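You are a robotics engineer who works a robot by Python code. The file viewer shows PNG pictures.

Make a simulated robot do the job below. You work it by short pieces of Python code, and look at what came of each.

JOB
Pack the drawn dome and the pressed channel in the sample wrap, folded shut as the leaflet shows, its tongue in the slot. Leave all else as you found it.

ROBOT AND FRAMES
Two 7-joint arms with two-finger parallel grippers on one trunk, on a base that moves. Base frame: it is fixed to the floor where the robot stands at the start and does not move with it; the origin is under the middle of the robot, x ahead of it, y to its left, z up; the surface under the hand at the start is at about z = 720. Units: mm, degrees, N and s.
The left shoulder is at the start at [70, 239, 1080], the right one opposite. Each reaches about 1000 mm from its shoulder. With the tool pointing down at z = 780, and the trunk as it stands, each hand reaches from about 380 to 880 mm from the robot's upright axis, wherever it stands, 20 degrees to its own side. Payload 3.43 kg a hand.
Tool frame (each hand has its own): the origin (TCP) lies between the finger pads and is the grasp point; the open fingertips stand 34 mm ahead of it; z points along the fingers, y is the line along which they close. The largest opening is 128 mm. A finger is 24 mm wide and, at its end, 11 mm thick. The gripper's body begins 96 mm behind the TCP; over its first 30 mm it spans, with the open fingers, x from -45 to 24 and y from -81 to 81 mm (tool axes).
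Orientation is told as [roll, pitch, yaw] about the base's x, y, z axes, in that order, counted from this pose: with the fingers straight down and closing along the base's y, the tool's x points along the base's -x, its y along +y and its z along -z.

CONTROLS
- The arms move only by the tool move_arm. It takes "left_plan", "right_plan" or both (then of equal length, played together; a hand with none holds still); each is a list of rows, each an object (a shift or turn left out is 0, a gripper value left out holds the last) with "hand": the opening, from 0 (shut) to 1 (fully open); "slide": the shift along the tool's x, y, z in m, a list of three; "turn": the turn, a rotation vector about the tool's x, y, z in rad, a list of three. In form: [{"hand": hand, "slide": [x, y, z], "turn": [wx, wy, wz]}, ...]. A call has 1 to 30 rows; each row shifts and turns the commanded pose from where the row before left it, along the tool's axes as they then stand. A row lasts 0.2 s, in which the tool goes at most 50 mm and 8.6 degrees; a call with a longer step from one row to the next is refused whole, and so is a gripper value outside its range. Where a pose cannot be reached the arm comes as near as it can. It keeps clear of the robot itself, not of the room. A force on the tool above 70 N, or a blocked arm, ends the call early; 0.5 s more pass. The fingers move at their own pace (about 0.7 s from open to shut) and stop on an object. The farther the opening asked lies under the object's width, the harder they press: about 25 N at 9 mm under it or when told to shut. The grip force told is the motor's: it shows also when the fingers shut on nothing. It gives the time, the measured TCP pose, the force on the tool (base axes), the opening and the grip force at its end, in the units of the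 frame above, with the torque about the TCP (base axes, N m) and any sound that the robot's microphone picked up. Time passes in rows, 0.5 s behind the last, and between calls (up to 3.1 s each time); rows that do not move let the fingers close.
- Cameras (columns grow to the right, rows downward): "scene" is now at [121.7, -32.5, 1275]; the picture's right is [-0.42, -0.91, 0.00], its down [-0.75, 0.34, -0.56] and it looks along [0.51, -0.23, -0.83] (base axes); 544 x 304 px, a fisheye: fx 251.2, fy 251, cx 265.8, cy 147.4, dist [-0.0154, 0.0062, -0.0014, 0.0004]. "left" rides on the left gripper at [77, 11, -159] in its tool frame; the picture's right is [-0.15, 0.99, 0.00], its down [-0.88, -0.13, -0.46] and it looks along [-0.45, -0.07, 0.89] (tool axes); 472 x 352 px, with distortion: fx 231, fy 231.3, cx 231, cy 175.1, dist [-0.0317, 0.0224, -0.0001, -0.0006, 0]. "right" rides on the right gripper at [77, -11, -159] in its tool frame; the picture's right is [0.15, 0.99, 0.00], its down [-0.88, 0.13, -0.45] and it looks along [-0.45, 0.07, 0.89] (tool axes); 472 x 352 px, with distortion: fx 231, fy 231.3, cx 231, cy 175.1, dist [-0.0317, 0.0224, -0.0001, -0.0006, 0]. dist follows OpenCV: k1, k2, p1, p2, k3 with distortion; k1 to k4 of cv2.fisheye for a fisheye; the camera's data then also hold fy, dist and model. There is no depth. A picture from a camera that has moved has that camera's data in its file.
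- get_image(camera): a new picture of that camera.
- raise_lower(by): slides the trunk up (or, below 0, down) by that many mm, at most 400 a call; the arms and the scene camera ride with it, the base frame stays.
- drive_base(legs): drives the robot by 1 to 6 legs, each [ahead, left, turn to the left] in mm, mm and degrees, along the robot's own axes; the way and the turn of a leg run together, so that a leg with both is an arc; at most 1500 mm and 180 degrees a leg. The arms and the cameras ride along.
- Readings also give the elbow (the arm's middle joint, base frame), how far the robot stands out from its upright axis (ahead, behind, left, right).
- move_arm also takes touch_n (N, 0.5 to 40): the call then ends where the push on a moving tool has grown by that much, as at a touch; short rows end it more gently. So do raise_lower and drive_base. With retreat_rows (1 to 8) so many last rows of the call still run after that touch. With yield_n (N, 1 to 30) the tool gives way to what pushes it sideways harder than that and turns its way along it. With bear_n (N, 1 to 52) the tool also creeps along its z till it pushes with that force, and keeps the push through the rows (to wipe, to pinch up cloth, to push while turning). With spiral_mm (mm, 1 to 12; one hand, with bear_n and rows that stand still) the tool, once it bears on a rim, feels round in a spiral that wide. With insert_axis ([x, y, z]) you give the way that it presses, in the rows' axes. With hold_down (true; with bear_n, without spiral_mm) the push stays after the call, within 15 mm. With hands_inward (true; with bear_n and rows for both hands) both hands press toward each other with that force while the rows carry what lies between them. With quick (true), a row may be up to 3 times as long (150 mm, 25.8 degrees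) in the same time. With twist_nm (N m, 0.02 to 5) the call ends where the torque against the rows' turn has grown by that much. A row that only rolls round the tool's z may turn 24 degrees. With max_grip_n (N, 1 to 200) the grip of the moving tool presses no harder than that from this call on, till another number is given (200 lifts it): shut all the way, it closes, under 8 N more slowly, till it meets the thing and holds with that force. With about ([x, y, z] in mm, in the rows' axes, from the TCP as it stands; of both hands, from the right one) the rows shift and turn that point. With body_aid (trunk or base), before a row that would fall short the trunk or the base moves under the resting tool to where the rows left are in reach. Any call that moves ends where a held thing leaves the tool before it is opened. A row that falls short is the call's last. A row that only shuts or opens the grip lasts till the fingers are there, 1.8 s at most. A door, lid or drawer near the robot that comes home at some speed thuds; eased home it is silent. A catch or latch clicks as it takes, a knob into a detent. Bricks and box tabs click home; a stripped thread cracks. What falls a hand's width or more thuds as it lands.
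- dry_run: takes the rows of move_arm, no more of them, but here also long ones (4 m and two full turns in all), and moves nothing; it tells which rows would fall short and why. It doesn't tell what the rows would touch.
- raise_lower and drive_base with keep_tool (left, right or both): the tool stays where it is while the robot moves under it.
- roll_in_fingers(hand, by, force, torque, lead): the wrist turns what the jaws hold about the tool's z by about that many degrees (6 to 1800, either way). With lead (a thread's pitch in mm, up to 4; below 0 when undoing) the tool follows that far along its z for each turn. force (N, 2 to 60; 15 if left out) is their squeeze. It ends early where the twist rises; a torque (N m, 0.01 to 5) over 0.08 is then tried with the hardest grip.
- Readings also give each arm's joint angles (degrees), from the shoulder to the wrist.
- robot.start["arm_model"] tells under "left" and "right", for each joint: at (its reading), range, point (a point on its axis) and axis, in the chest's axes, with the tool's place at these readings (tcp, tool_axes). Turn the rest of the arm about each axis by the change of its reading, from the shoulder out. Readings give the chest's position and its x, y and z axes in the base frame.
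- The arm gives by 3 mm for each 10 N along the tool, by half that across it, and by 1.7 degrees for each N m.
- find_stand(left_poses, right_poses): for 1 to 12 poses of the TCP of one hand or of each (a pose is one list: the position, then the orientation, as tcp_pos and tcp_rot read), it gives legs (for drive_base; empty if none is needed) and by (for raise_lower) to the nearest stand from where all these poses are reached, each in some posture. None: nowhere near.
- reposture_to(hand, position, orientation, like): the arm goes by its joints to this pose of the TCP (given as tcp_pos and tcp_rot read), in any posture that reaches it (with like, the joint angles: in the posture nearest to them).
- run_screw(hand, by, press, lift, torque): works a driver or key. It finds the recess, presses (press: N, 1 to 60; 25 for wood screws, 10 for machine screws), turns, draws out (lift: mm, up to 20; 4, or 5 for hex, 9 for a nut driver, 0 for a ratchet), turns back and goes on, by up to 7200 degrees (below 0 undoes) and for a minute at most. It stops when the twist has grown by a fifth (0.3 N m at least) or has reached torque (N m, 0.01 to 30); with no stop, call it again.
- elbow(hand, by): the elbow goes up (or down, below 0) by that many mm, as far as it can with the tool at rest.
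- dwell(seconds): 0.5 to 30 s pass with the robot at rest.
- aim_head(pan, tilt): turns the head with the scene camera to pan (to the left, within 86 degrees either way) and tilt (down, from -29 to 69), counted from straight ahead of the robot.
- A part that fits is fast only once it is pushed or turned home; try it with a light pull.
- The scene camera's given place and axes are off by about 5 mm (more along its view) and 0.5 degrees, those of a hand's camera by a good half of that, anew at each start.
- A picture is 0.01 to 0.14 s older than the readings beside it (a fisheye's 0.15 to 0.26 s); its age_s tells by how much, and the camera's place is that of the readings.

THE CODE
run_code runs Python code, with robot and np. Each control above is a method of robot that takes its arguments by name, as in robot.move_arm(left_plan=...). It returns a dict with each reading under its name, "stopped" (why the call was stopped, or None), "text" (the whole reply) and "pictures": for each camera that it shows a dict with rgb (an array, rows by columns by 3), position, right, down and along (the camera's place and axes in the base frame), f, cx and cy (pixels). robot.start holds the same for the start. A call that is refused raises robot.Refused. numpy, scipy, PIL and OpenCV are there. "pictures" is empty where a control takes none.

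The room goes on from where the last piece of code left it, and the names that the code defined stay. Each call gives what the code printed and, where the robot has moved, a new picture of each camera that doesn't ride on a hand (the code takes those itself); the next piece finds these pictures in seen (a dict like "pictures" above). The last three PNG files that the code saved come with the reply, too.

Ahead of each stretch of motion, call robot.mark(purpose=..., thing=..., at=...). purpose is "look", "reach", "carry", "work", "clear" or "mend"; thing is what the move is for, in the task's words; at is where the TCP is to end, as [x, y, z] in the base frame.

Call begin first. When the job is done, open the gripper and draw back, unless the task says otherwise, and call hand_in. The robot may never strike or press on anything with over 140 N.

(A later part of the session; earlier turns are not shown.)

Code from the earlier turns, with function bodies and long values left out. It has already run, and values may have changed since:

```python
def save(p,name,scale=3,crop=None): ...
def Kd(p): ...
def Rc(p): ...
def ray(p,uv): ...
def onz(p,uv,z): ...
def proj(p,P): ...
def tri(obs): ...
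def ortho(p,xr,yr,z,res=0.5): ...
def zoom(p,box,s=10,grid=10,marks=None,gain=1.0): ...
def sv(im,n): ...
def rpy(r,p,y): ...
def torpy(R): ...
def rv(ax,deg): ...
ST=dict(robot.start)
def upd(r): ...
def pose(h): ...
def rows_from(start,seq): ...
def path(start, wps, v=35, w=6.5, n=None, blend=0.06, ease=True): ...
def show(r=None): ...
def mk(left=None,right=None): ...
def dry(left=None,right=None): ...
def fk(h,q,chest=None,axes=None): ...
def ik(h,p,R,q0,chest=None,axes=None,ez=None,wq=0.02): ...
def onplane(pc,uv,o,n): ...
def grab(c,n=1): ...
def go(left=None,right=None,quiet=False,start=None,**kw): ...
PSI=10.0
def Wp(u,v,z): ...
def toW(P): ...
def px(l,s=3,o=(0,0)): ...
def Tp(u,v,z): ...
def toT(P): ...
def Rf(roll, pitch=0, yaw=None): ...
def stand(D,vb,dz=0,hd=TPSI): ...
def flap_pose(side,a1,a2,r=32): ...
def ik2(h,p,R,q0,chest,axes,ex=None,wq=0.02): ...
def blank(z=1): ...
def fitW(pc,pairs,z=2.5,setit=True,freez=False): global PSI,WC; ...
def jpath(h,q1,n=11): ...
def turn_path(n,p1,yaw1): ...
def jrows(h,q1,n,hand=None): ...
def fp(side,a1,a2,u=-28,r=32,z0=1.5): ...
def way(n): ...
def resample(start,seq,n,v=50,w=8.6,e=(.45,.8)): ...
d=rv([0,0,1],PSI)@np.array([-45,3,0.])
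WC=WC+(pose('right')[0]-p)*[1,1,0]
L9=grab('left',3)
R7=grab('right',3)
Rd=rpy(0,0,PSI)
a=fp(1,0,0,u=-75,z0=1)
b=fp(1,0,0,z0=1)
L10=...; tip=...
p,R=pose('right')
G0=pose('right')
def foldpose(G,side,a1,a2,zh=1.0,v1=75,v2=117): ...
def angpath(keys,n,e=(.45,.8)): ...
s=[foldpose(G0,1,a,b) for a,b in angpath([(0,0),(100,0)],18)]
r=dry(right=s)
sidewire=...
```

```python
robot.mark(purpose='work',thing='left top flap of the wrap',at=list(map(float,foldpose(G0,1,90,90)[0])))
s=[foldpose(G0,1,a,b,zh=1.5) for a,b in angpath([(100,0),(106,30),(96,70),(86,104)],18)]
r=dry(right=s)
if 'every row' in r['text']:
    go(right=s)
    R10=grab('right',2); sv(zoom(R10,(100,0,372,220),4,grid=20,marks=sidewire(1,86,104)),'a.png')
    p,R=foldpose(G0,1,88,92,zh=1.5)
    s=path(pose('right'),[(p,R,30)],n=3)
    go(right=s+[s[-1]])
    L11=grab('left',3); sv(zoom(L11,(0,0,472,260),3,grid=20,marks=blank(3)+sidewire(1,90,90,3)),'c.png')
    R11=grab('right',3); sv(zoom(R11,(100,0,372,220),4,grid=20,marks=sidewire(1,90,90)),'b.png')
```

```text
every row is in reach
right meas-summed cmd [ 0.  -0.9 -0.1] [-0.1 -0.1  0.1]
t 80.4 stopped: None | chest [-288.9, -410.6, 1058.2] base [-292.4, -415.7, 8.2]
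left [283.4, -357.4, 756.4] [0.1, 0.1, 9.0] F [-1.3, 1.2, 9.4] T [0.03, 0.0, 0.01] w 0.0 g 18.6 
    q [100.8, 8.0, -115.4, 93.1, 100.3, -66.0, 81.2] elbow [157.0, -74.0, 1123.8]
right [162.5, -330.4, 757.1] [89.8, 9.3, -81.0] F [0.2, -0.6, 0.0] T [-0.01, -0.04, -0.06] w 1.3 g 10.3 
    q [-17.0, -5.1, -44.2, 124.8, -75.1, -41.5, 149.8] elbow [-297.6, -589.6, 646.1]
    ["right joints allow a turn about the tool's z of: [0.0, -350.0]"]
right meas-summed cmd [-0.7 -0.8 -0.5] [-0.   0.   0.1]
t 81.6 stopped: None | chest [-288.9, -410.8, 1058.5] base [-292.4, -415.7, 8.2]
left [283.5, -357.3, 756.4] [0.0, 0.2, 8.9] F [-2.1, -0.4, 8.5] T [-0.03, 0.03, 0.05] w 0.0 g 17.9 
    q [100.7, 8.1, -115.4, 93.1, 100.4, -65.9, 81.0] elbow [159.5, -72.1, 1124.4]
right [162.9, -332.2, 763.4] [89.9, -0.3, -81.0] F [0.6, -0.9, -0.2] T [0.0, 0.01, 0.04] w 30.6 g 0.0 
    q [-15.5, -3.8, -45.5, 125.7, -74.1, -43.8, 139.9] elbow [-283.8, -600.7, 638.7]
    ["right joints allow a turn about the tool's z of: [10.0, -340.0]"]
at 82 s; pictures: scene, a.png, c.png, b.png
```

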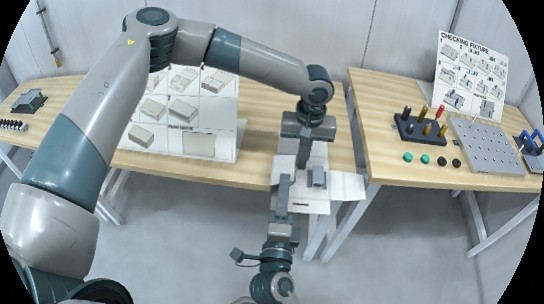

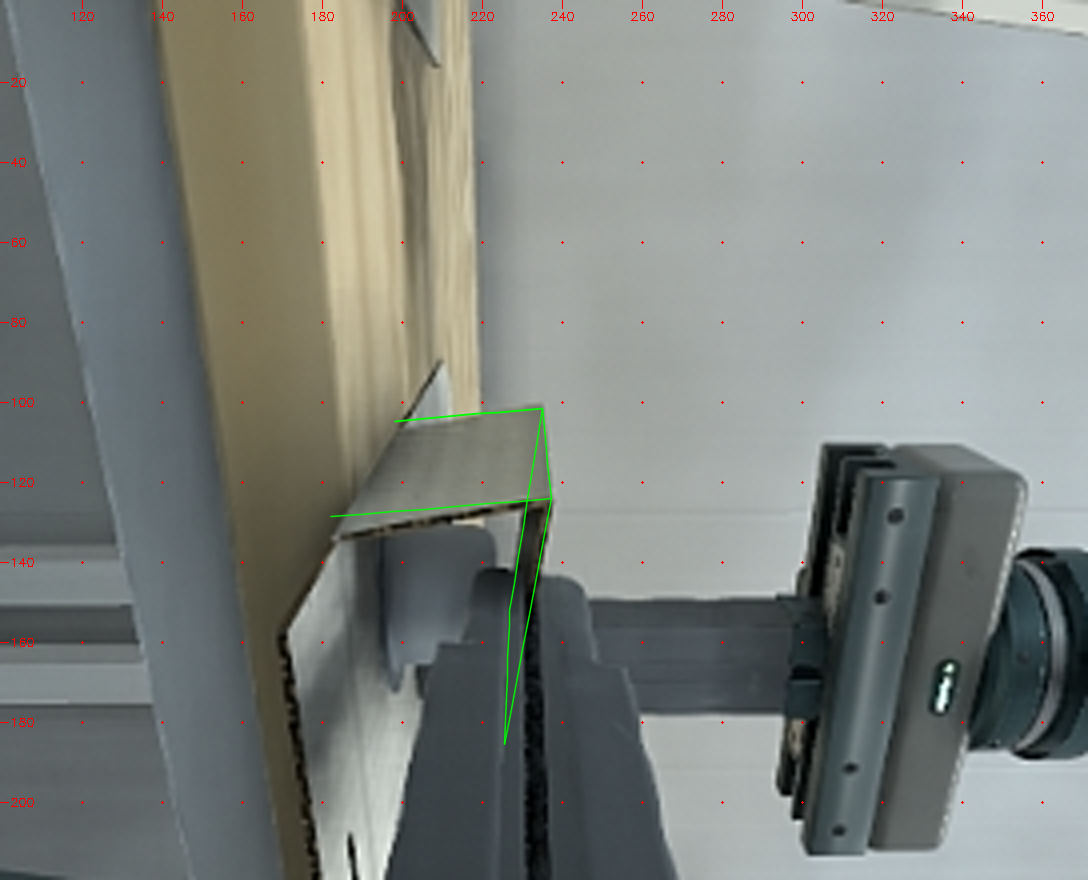

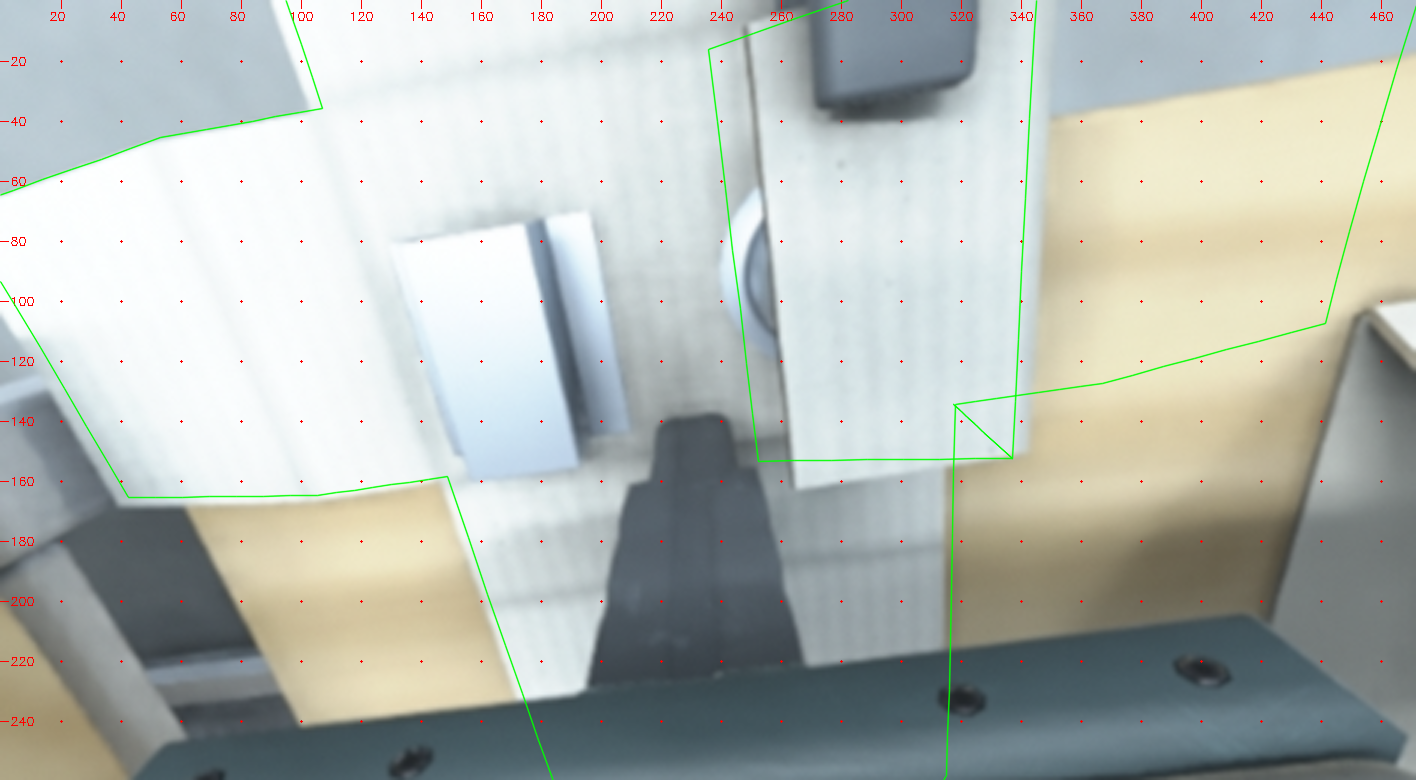

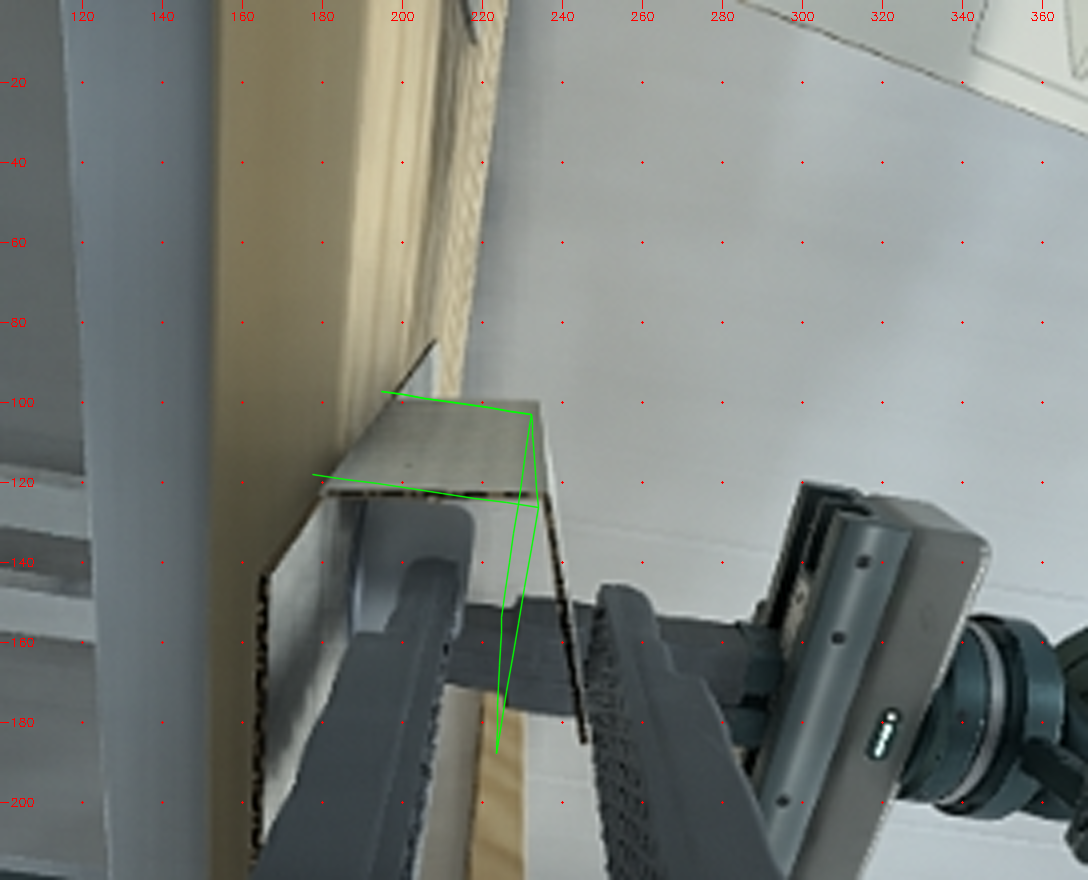

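```python
def onu(pc,uv,u):
    return toW(onplane(pc,[uv],Wp(u,0,0),rv([0,0,1],PSI)@[1,0,0]))[0]
def onv(pc,uv,v):
    return toW(onplane(pc,[uv],Wp(0,v,0),rv([0,0,1],PSI)@[0,1,0]))[0]
q=px([(321,493),(547,495),(586,743)],4,(100,0))
A,B,C=onu(R11,q[0],-48.5),onu(R11,q[1],-48.5),onu(R11,q[2],-40.5); print(A,B,C)
print(np.degrees(np.arctan2((B-A)[2],(B-A)[1])),np.degrees(np.arctan2((C-B)[2],(C-B)[1])),np.linalg.norm((B-A)[1:]),np.linalg.norm((C-B)[1:]))
q=px([(334,540),(551,499)],4,(100,0)); A,B=onu(R10,q[0],-48.5),onu(R10,q[1],-48.5); print(A,B,np.degrees(np.arctan2((B-A)[2],(B-A)[1])))
print(tip('right'))
robot.get_image(camera='right')
R12=grab('right',3); sv(zoom(R12,(160,90,290,210),9),'b.png')
```

```text
[-48.5  71.6   2.9] [-48.5  77.4  44.5] [-40.5  22.   62.6]
82.03354585365199 161.86603456402173 41.99359915906619 58.373552727639826
[-48.5  70.3   1.4] [-48.5  77.7  43.1] 79.97605159862167
[-27.9  44.2  43.3]
at 82 s; pictures: b.png
```

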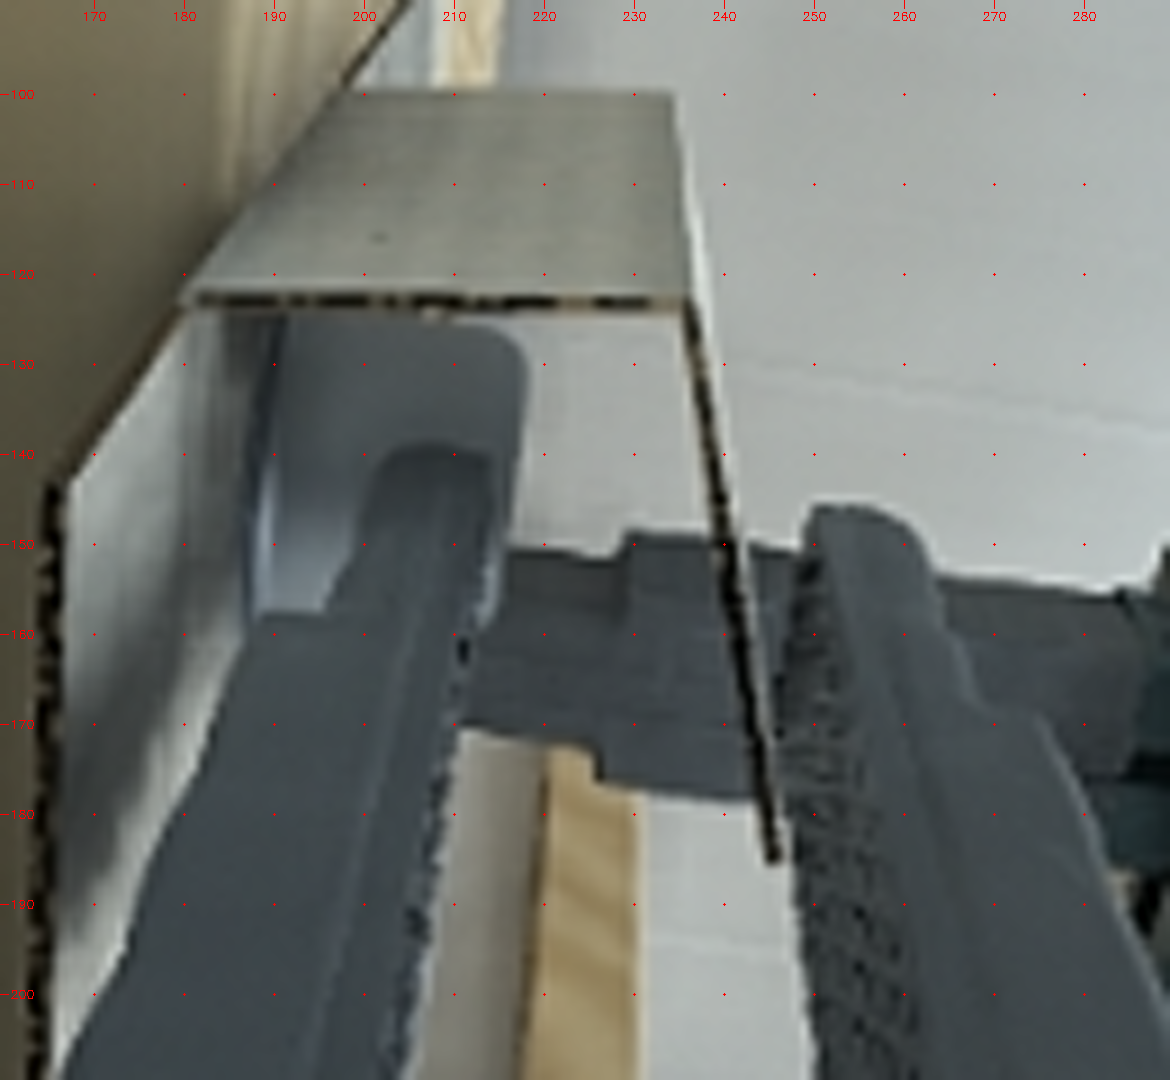

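```python
p,R=pose('right')
go(right=[(p+[0,0,6],R,56),(p+[0,0,13],R,56),(p+[0,0,13],R,56)],quiet=True)
R12=grab('right',3); sv(zoom(R12,(160,90,290,210),9),'b.png')
```

```text
at 82 s; pictures: scene, b.png
```

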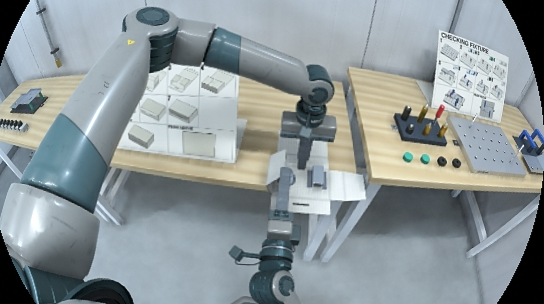

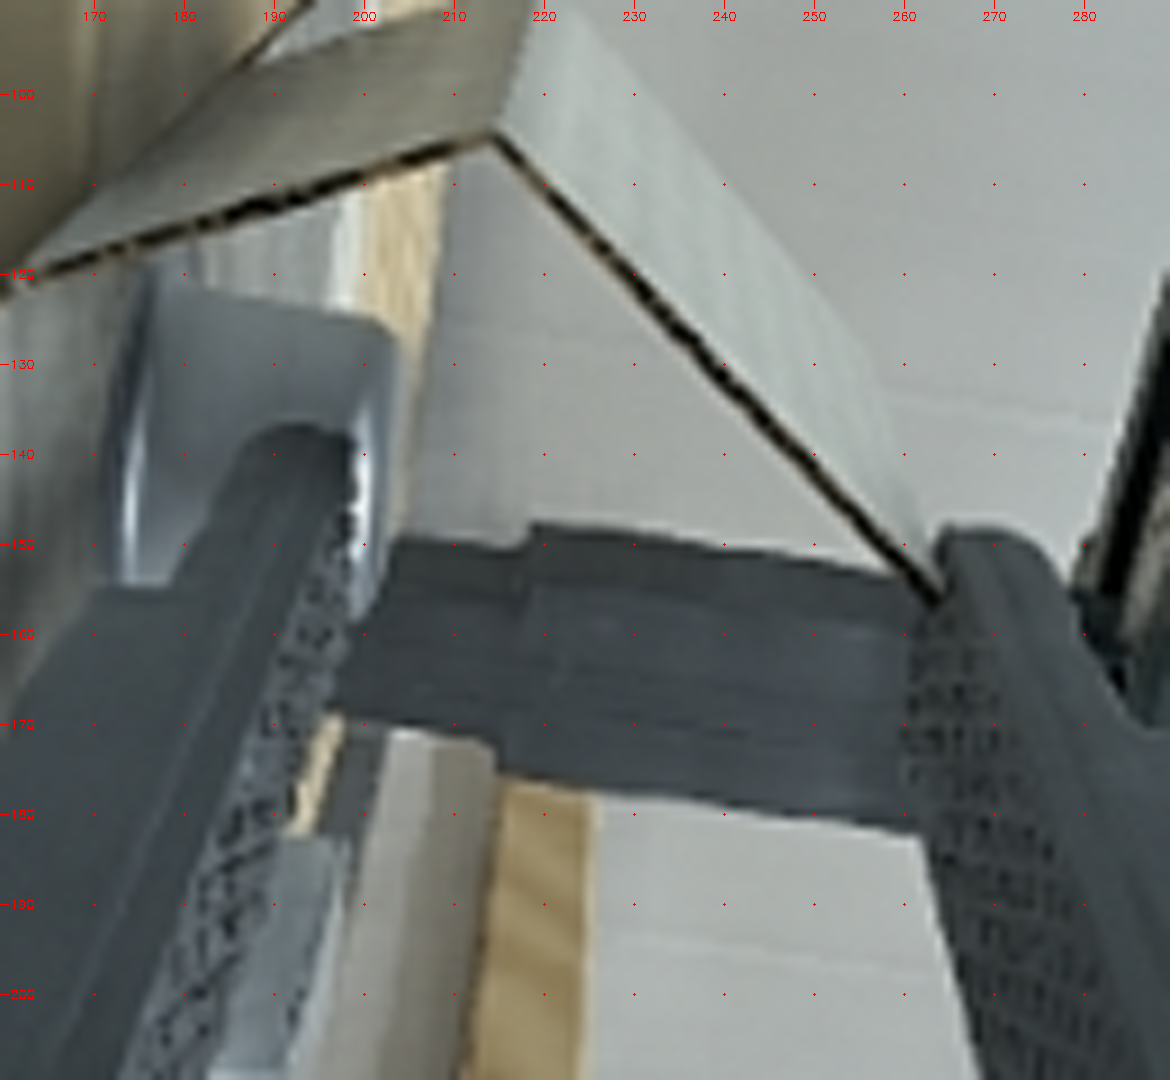

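```python
def sideang(pc,q,side=1):
    A,B,C=onu(pc,q[0],-48.5),onu(pc,q[1],-48.5),onu(pc,q[2],-40.5); print(A,B,C)
    a=np.degrees(np.arctan2((B-A)[2],side*(B-A)[1])); b=np.degrees(np.arctan2((C-B)[2],side*(C-B)[1]))%360
    print('wall %.1f flap %.1f  len %.1f %.1f'%(a,b-a,np.linalg.norm((B-A)[1:]),np.linalg.norm((C-B)[1:])))
sideang(R12,[(162,121.3),(214.5,104.3),(263.5,157)])
print(tip('right'),ST['right_grip_width'],ST['right_force'],ST['right_wrist_torque'])
R13=grab('right',3); sv(zoom(R13,(100,0,372,220),4,grid=20),'b.png')
L12=grab('left',3); sv(zoom(L12,(0,0,472,260),3,grid=20,marks=blank(3)),'c.png')
```

```text
[-48.5  70.4   2.7] [-48.5  88.4  39.8] [-40.5  50.5  85.3]
wall 64.2 flap 65.7  len 41.3 59.2
[-27.3  44.4  58.1] 56.5 [-0.1, -0.5, 1.0] [0.01, 0.02, -0.01]
at 82 s; pictures: b.png, c.png
```

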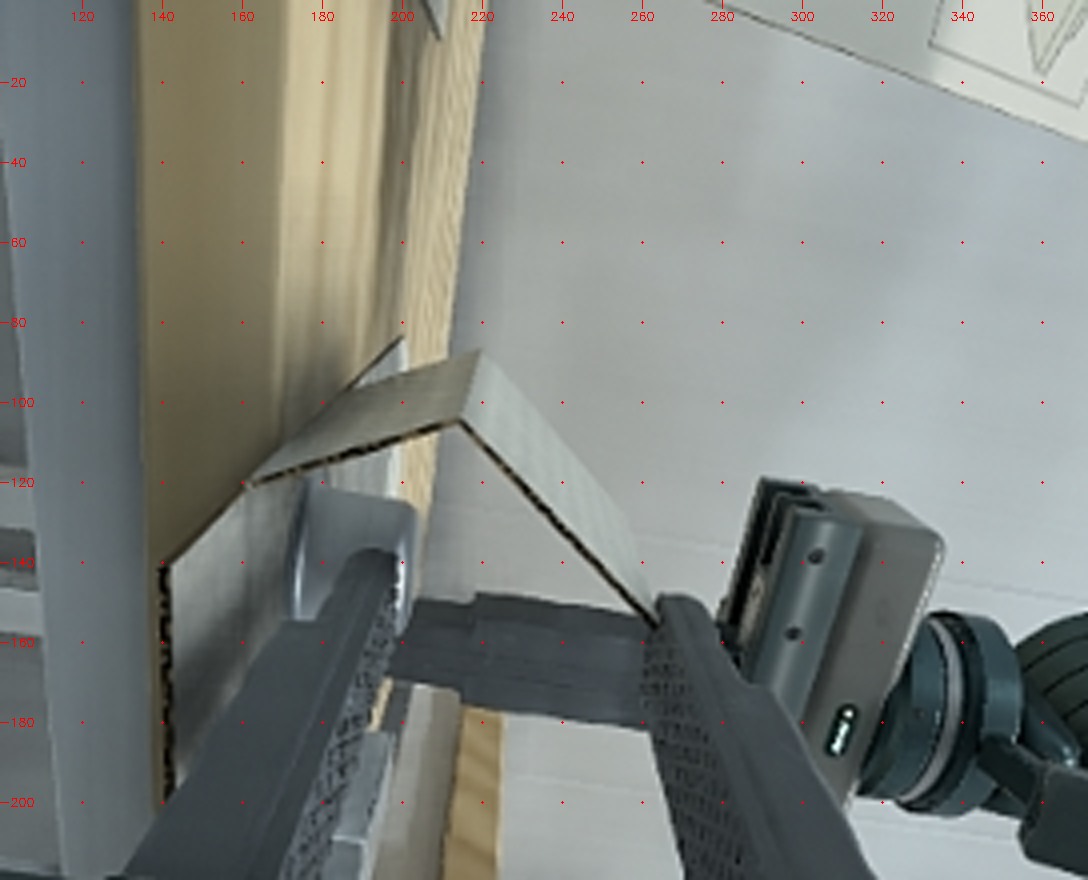

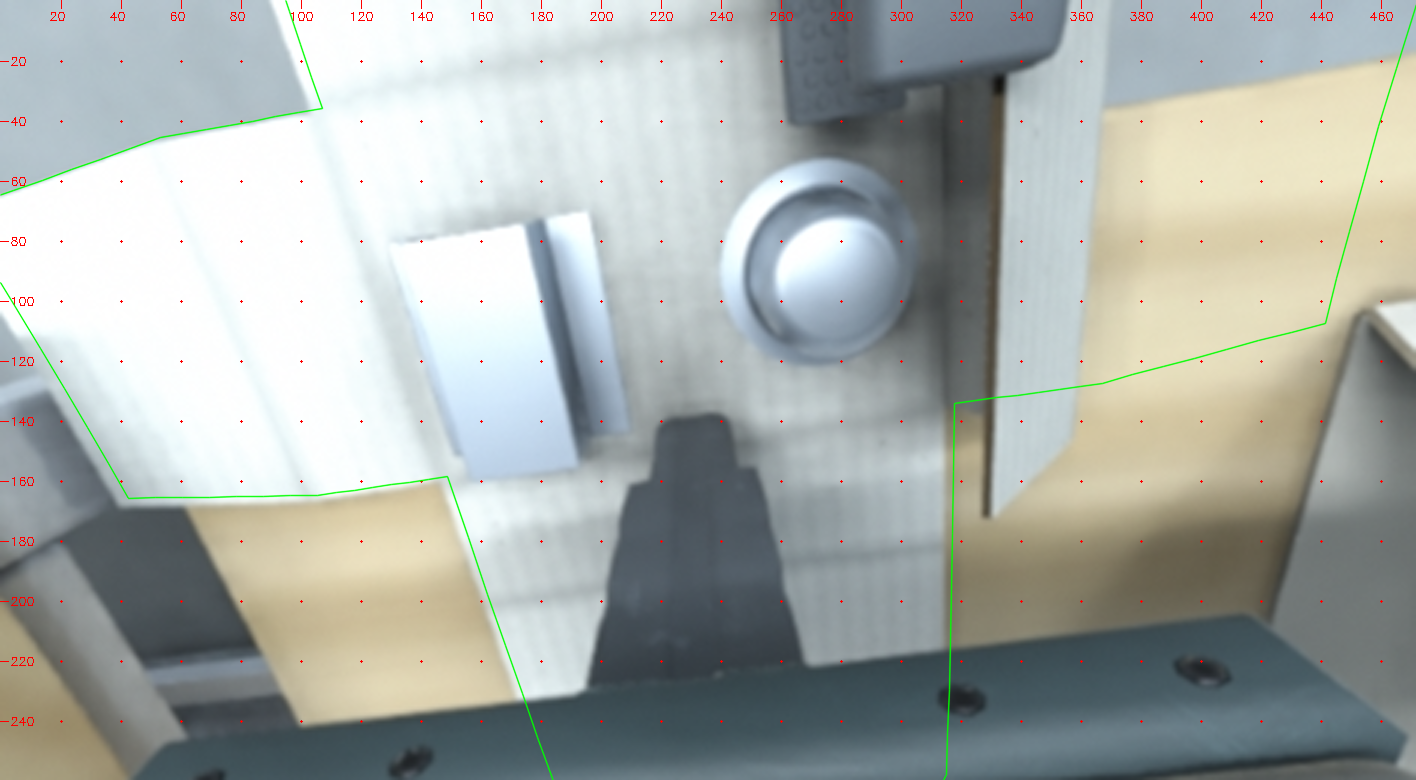

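```python
p,R=foldpose(G0,1,58,58,zh=1.5); p=p+rv([0,0,1],PSI)@[0,-2,0]
robot.mark(purpose='mend',thing='left top flap of the wrap',at=list(map(float,p)))
s=path(pose('right'),[(p,R,50)],w=7.5)
go(right=s+[s[-1]])
R13=grab('right',3); sv(zoom(R13,(140,40,320,200),6),'b.png')
```

```text
right meas-summed cmd [ 0.4 -1.2  0.5] [ 0.  -0.3  0.1]
t 85.0 stopped: None | chest [-288.8, -410.7, 1058.7] base [-292.4, -415.7, 8.2]
left [283.5, -357.3, 756.4] [-0.1, 0.3, 8.9] F [-1.8, -1.2, 8.4] T [-0.01, -0.02, -0.02] w 0.0 g 18.9 
    q [100.7, 8.1, -115.4, 93.1, 100.3, -65.9, 81.0] elbow [159.5, -72.1, 1124.4]
right [158.3, -296.2, 785.6] [91.4, -64.4, -82.1] F [-0.6, -0.1, 0.6] T [0.01, 0.02, 0.02] w 50.2 g 0.1 
    q [-7.2, -2.9, -55.4, 123.8, -75.4, -56.2, 76.9] elbow [-229.3, -596.2, 631.8]
    ["right joints allow a turn about the tool's z of: [50.0, -270.0]"]
at 85 s; pictures: scene, b.png
```

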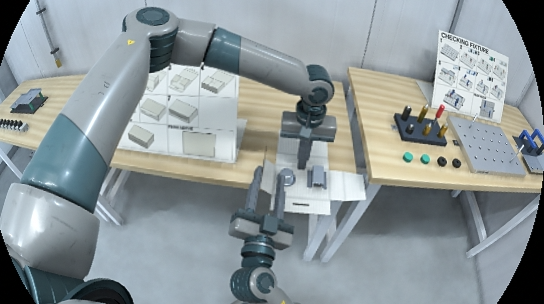

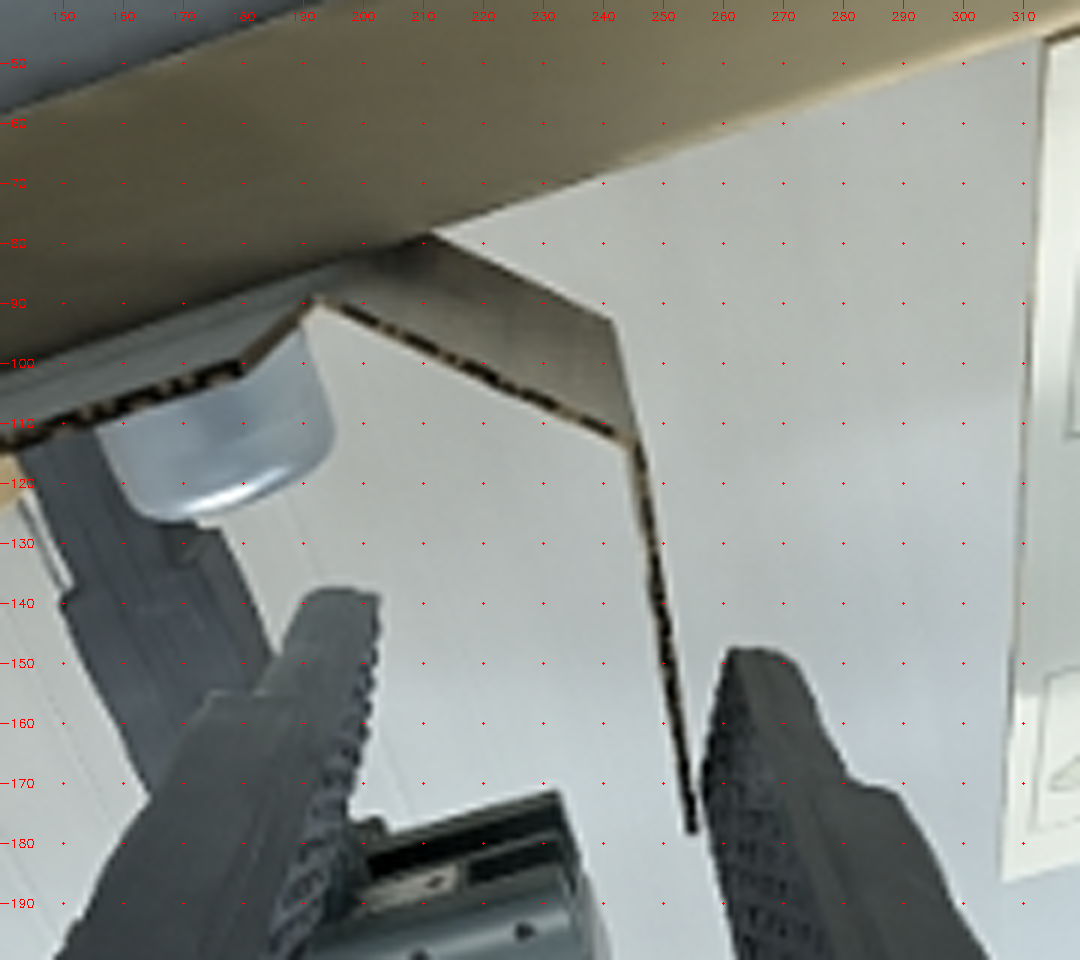

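```python
sideang(R13,[(192,89.5),(245.2,113.5),(254.8,178.5)])
p,R=foldpose(G0,1,40,44,zh=1.5); p=p+rv([0,0,1],PSI)@[0,-2,0]
s=path(pose('right'),[(p,R,56)],w=7.5)
go(right=s+[s[-1]],quiet=True)
R14=grab('right',3); sv(zoom(R14,(140,40,320,200),6),'b.png')
```

```text
[-48.5  72.7   0.9] [-48.5 103.8  28.1] [-40.5  96.8  87.2]
wall 41.2 flap 55.6  len 41.3 59.5
at 87 s; pictures: scene, b.png
```

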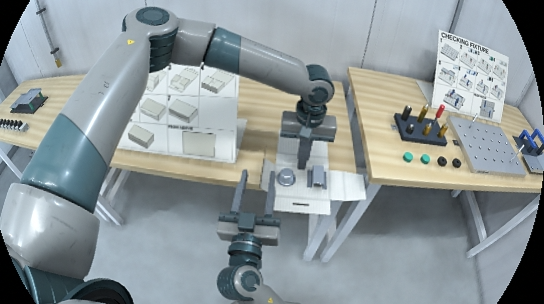

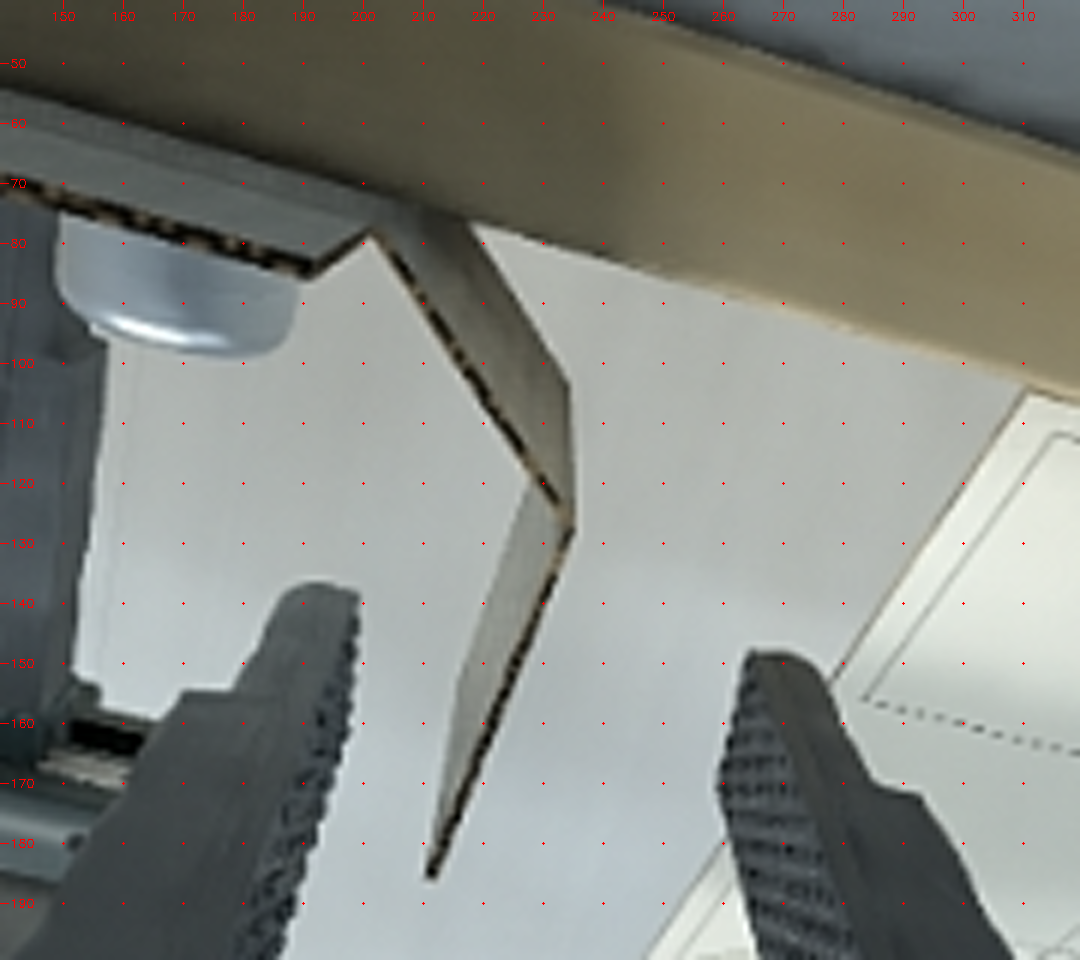

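```python
sideang(R14,[(201.5,78),(234.3,126.5),(211.3,186)])
show()
```

```text
[-48.5  72.9   1.5] [-48.5 103.9  28.7] [-40.5  98.9  88.5]
wall 41.3 flap 53.5  len 41.3 60.0
t 86.9 stopped: None | chest [-288.7, -410.6, 1058.2] base [-292.4, -415.7, 8.2]
left [283.5, -357.2, 756.4] [-0.1, 0.3, 8.9] F [-2.2, -1.0, 8.9] T [-0.05, 0.05, -0.02] w 0.0 g 18.6 
    q [100.7, 8.1, -115.4, 93.1, 100.4, -65.9, 81.0] elbow [159.5, -72.1, 1124.4]
right [155.5, -268.2, 781.2] [-90.8, -83.7, 100.0] F [0.4, 0.0, -0.2] T [-0.02, -0.04, 0.03] w 56.6 g 0.1 
    q [-4.1, -4.1, -59.4, 120.0, -76.9, -60.6, 47.2] elbow [-212.5, -580.2, 633.4]
at 87 s; pictures: none, as the robot has not moved
```

```python
WC=Wp(0,-1.5,0)
def RT(u,v,z,roll,hand=None,pitch=0,yaw=0):
    R=Rf(roll,pitch,PSI+yaw); return (Wp(u,v,z)-R[:,2]*34,R,hand)
def FP(side,a1,a2,r=36,u=-27,hand=None,v1=74.4,L=41.6,zh=1.3):
    v=side*(v1+L*np.cos(np.radians(a1))+r*np.cos(np.radians(a1+a2))); z=zh+L*np.sin(np.radians(a1))+r*np.sin(np.radians(a1+a2))
    return RT(u,v,z,180+side*(a1+a2-90),hand)
L13=grab('left',2)
print('dome',toW(onz(L13,px([(721,270),(919,250),(826,158),(815,366)]),723)),'chan',toW(onz(L13,px([(588,211),(628,432)]),723)))
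robot.mark(purpose='mend',thing='drawn dome (nudge to the middle)',at=list(map(float,RT(17,67,19,180)[0])))
s=path(pose('right'),[RT(-20,105,20,180,56),RT(17,104,19,180,56),RT(17,67,19,180,56)],v=11,blend=0.03)
r=dry(right=s)
if 'every row' in r['text']:
    go(right=s+[s[-1]]); print(tip('right'))
    L13=grab('left',2); sv(zoom(L13,(0,0,472,260),3,grid=20,marks=blank(3)),'a.png')
```

```text
dome [[  2.9  15.9   3. ]
 [  5.6  67.6   3. ]
 [-19.3  45.1   3. ]
 [ 32.   38.4   3. ]] chan [[-16.3 -15.6   3. ]
 [ 43.2 -17.    3. ]]
every row is in reach
right meas-summed cmd [-0.7 -0.5 -0.7] [ 0.  -0.1  0.1]
t 89.9 stopped: None | chest [-289.1, -409.6, 1059.1] base [-292.4, -415.7, 8.2]
left [283.5, -357.3, 756.4] [-0.1, 0.2, 9.0] F [0.5, 0.1, 8.5] T [-0.02, -0.01, -0.02] w 0.0 g 18.5 
    q [100.8, 8.1, -115.4, 93.3, 100.1, -65.8, 81.3] elbow [159.1, -73.1, 1127.4]
right [200.3, -303.8, 737.1] [-7.7, -89.8, 16.8] F [0.2, -0.7, -1.2] T [-0.02, -0.04, 0.01] w 56.6 g 0.1 
    q [-2.3, 1.4, -53.3, 116.9, -73.2, -56.0, 60.0] elbow [-189.4, -622.1, 628.8]
    ["right joints allow a turn about the tool's z of: [100.0, -260.0]"]
[13.5 67.8 17. ]
at 90 s; pictures: scene, a.png
```

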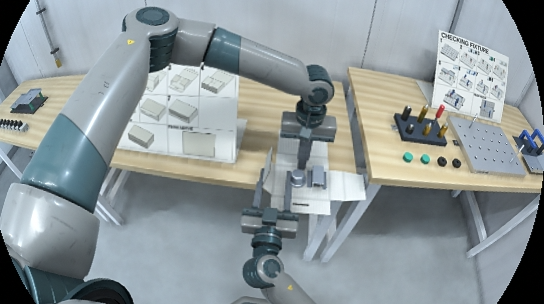

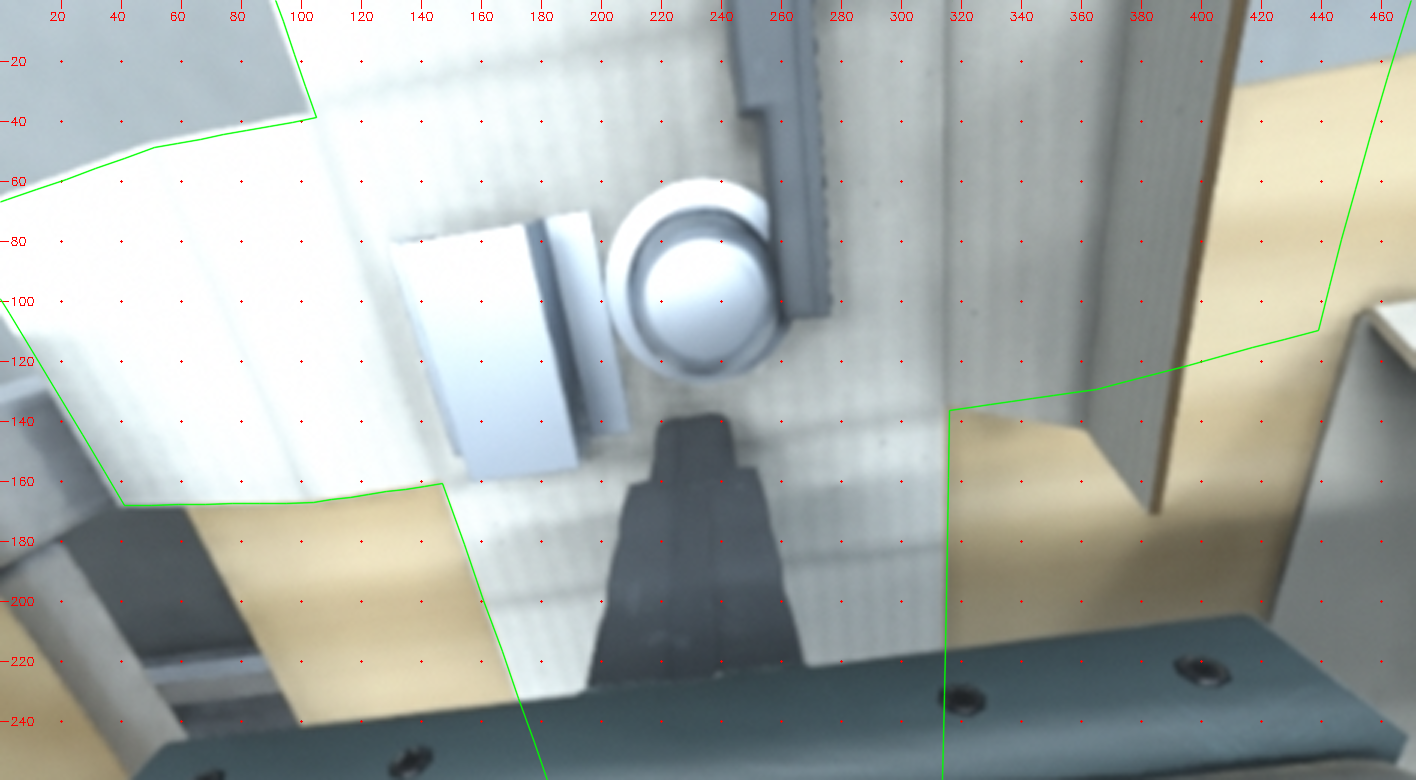

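```python
tgt=FP(1,42,54,hand=22)
robot.mark(purpose='reach',thing='left top flap of the wrap',at=list(map(float,tgt[0])))
s=path(pose('right'),[RT(-5,92,36,180,50),tgt],v=14,blend=0.08)
go(right=s+[s[-1]],quiet=True); print(tip('right'))
R15=grab('right',2); sv(zoom(R15,(140,40,320,200),6),'b.png')
p,R=pose('right'); go(right=[(p,R,0)],max_grip_n=8,quiet=True); print(ST['right_grip_width'])
Rd=rpy(0,0,PSI)
robot.mark(purpose='work',thing='sample wrap (hold down)',at=list(map(float,Wp(65,0,36))))
go(left=[(Wp(55,1,41),Rd),(Wp(63,0,42),Rd),(Wp(65,0,39),Rd)],quiet=True)
go(left=[(Wp(65,0,38),Rd)]*3,bear_n=10,hold_down=True)
print(tip('left'),tip('right'))
L14=grab('left',2); sv(zoom(L14,(0,0,472,260),3,grid=20,marks=blank(3)+sidewire(1,42,54,3)),'a.png')
R16=grab('right',2); sv(zoom(R16,(140,40,320,200),6),'c.png')
```

```text
[-23.1  99.5  67. ]
1.7
left meas-summed cmd [0. 0. 0.] [0. 0. 0.]
t 95.6 stopped: None | chest [-289.2, -409.4, 1058.8] base [-292.4, -415.7, 8.2]
left [296.4, -357.2, 755.3] [0.2, 0.0, 9.4] F [-0.6, 0.1, 8.5] T [0.0, 0.04, -0.04] w 0.0 g 18.3 
    q [100.2, 7.7, -115.0, 90.8, 100.5, -66.7, 79.8] elbow [159.5, -75.8, 1120.9]
right [158.6, -278.4, 786.8] [90.6, -84.1, -81.6] F [0.5, -0.6, -0.1] T [0.0, -0.03, 0.03] w 1.3 g 8.7 
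    q [-5.1, -4.1, -57.7, 121.9, -75.6, -59.0, 57.3] elbow [-214.4, -582.3, 633.2]
    ["left joints allow a turn about the tool's z of: [250.0, -110.0]"]
[65.9 -0.   1.3] [-23.6  99.5  66.8]
at 96 s; pictures: scene, b.png, a.png, c.png
```

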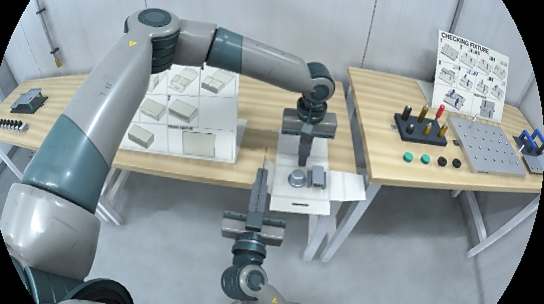

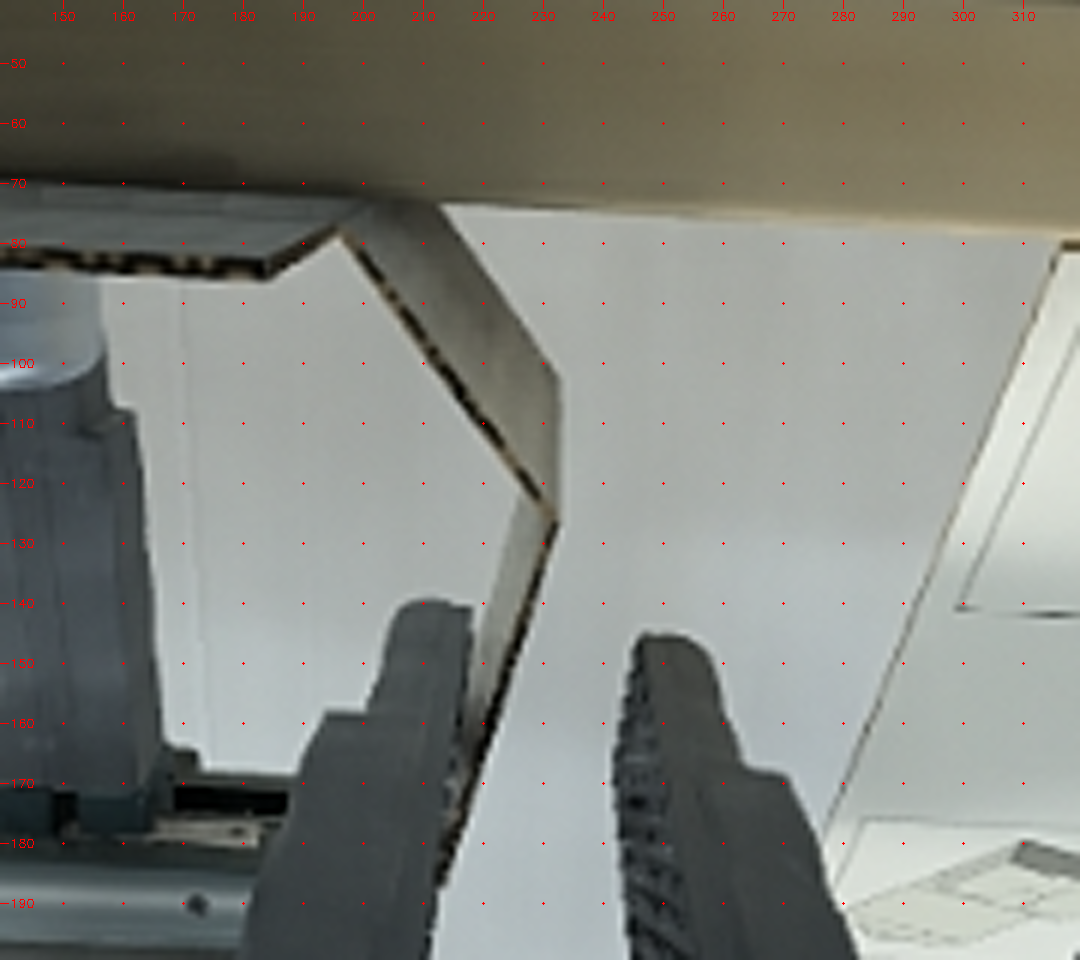

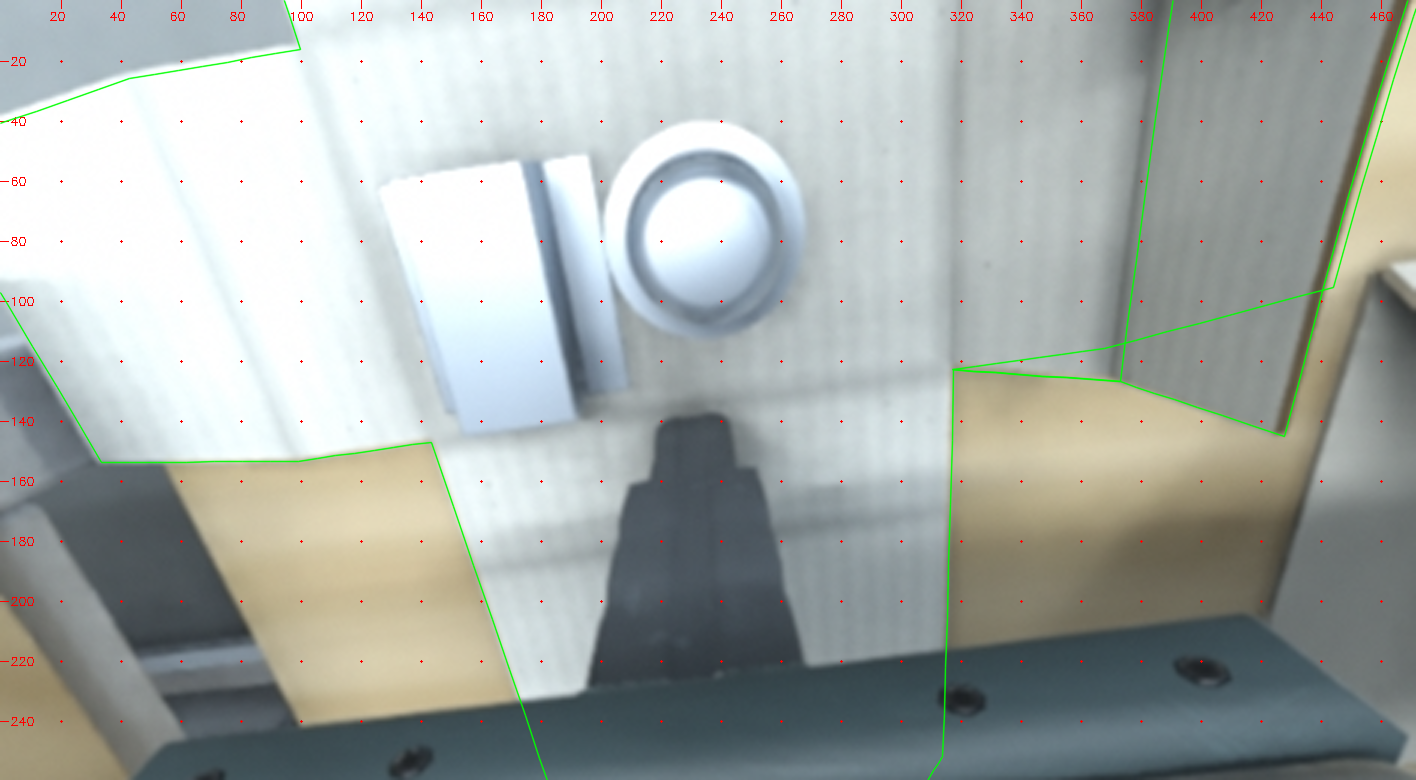

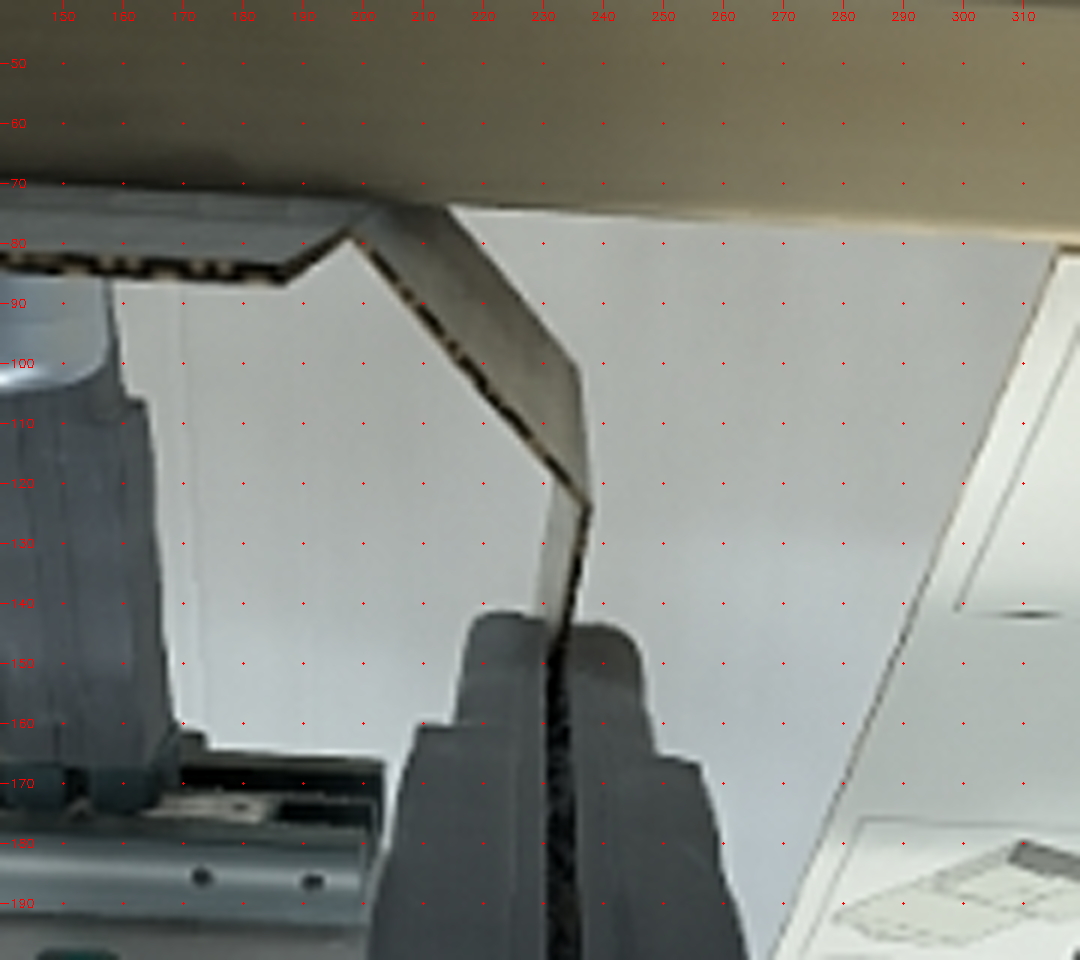

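```python
robot.mark(purpose='work',thing='left side wall and top flap of the wrap',at=list(map(float,FP(1,88,88)[0])))
s=[FP(1,a,b,r=35.8,u=-24) for a,b in angpath([(46,50),(100,20),(146,-3)],14)]
r=dry(right=s)
if 'every row' in r['text']:
    go(right=s)
    R17=grab('right',2); sv(zoom(R17,(140,40,320,200),6),'a.png')
    if np.linalg.norm(ST['right_force'])<12:
        s=[FP(1,a,b,r=35.8,u=-24) for a,b in angpath([(146,-3),(95,60),(42,143)],18)]+[FP(1,a,b,r=35.8,u=-24) for a,b in angpath([(42,143),(86,87)],8)]
        go(right=s)
        p,R=pose('right'); go(right=[(p,R,40)],quiet=True)
        R18=grab('right',2); sv(zoom(R18,(140,40,320,200),6),'b.png')
        L15=grab('left',2); sv(zoom(L15,(0,0,472,260),3,grid=20,marks=blank(3)),'c.png')
```

```text
every row is in reach
right meas-summed cmd [ 2.4 -1.   1.5] [ 0.2 -0.1 -0.2]
t 99.1 stopped: None | chest [-290.1, -411.2, 1059.9] base [-292.4, -415.7, 8.2]
left [296.4, -357.3, 755.3] [0.3, 0.0, 9.4] F [-2.3, 2.1, 8.8] T [0.04, 0.09, -0.03] w 0.0 g 18.7 
    q [100.1, 7.7, -114.9, 90.6, 100.5, -66.9, 79.8] elbow [159.5, -75.8, 1120.9]
right [171.9, -364.5, 766.4] [90.0, -36.7, -81.0] F [1.2, -1.6, 1.8] T [0.09, -0.03, 0.02] w 1.3 g 8.9 
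    q [-12.9, 2.4, -45.7, 129.3, -69.6, -47.7, 103.6] elbow [-263.2, -643.1, 633.8]
    ["right joints allow a turn about the tool's z of: [50.0, -300.0]"]
right meas-summed cmd [ 1.1 -1.   1.2] [ 0.3 -0.1  0.1]
t 104.8 stopped: None | chest [-289.9, -410.8, 1060.2] base [-292.4, -415.7, 8.2]
left [296.6, -357.3, 755.3] [0.2, 0.0, 9.5] F [-0.9, -0.1, 9.1] T [0.04, 0.07, 0.02] w 0.0 g 18.5 
    q [100.0, 7.7, -114.8, 90.6, 100.4, -66.9, 79.9] elbow [160.0, -74.2, 1120.1]
right [166.0, -335.6, 766.8] [90.0, -6.9, -80.5] F [3.5, 1.0, 2.9] T [0.12, -0.04, 0.02] w 1.6 g 8.7 
    q [-15.2, -3.3, -45.1, 126.5, -72.3, -43.6, 131.8] elbow [-284.9, -600.2, 641.4]
    ["right joints allow a turn about the tool's z of: [10.0, -330.0]"]
at 106 s; pictures: scene, a.png, b.png, c.png
```

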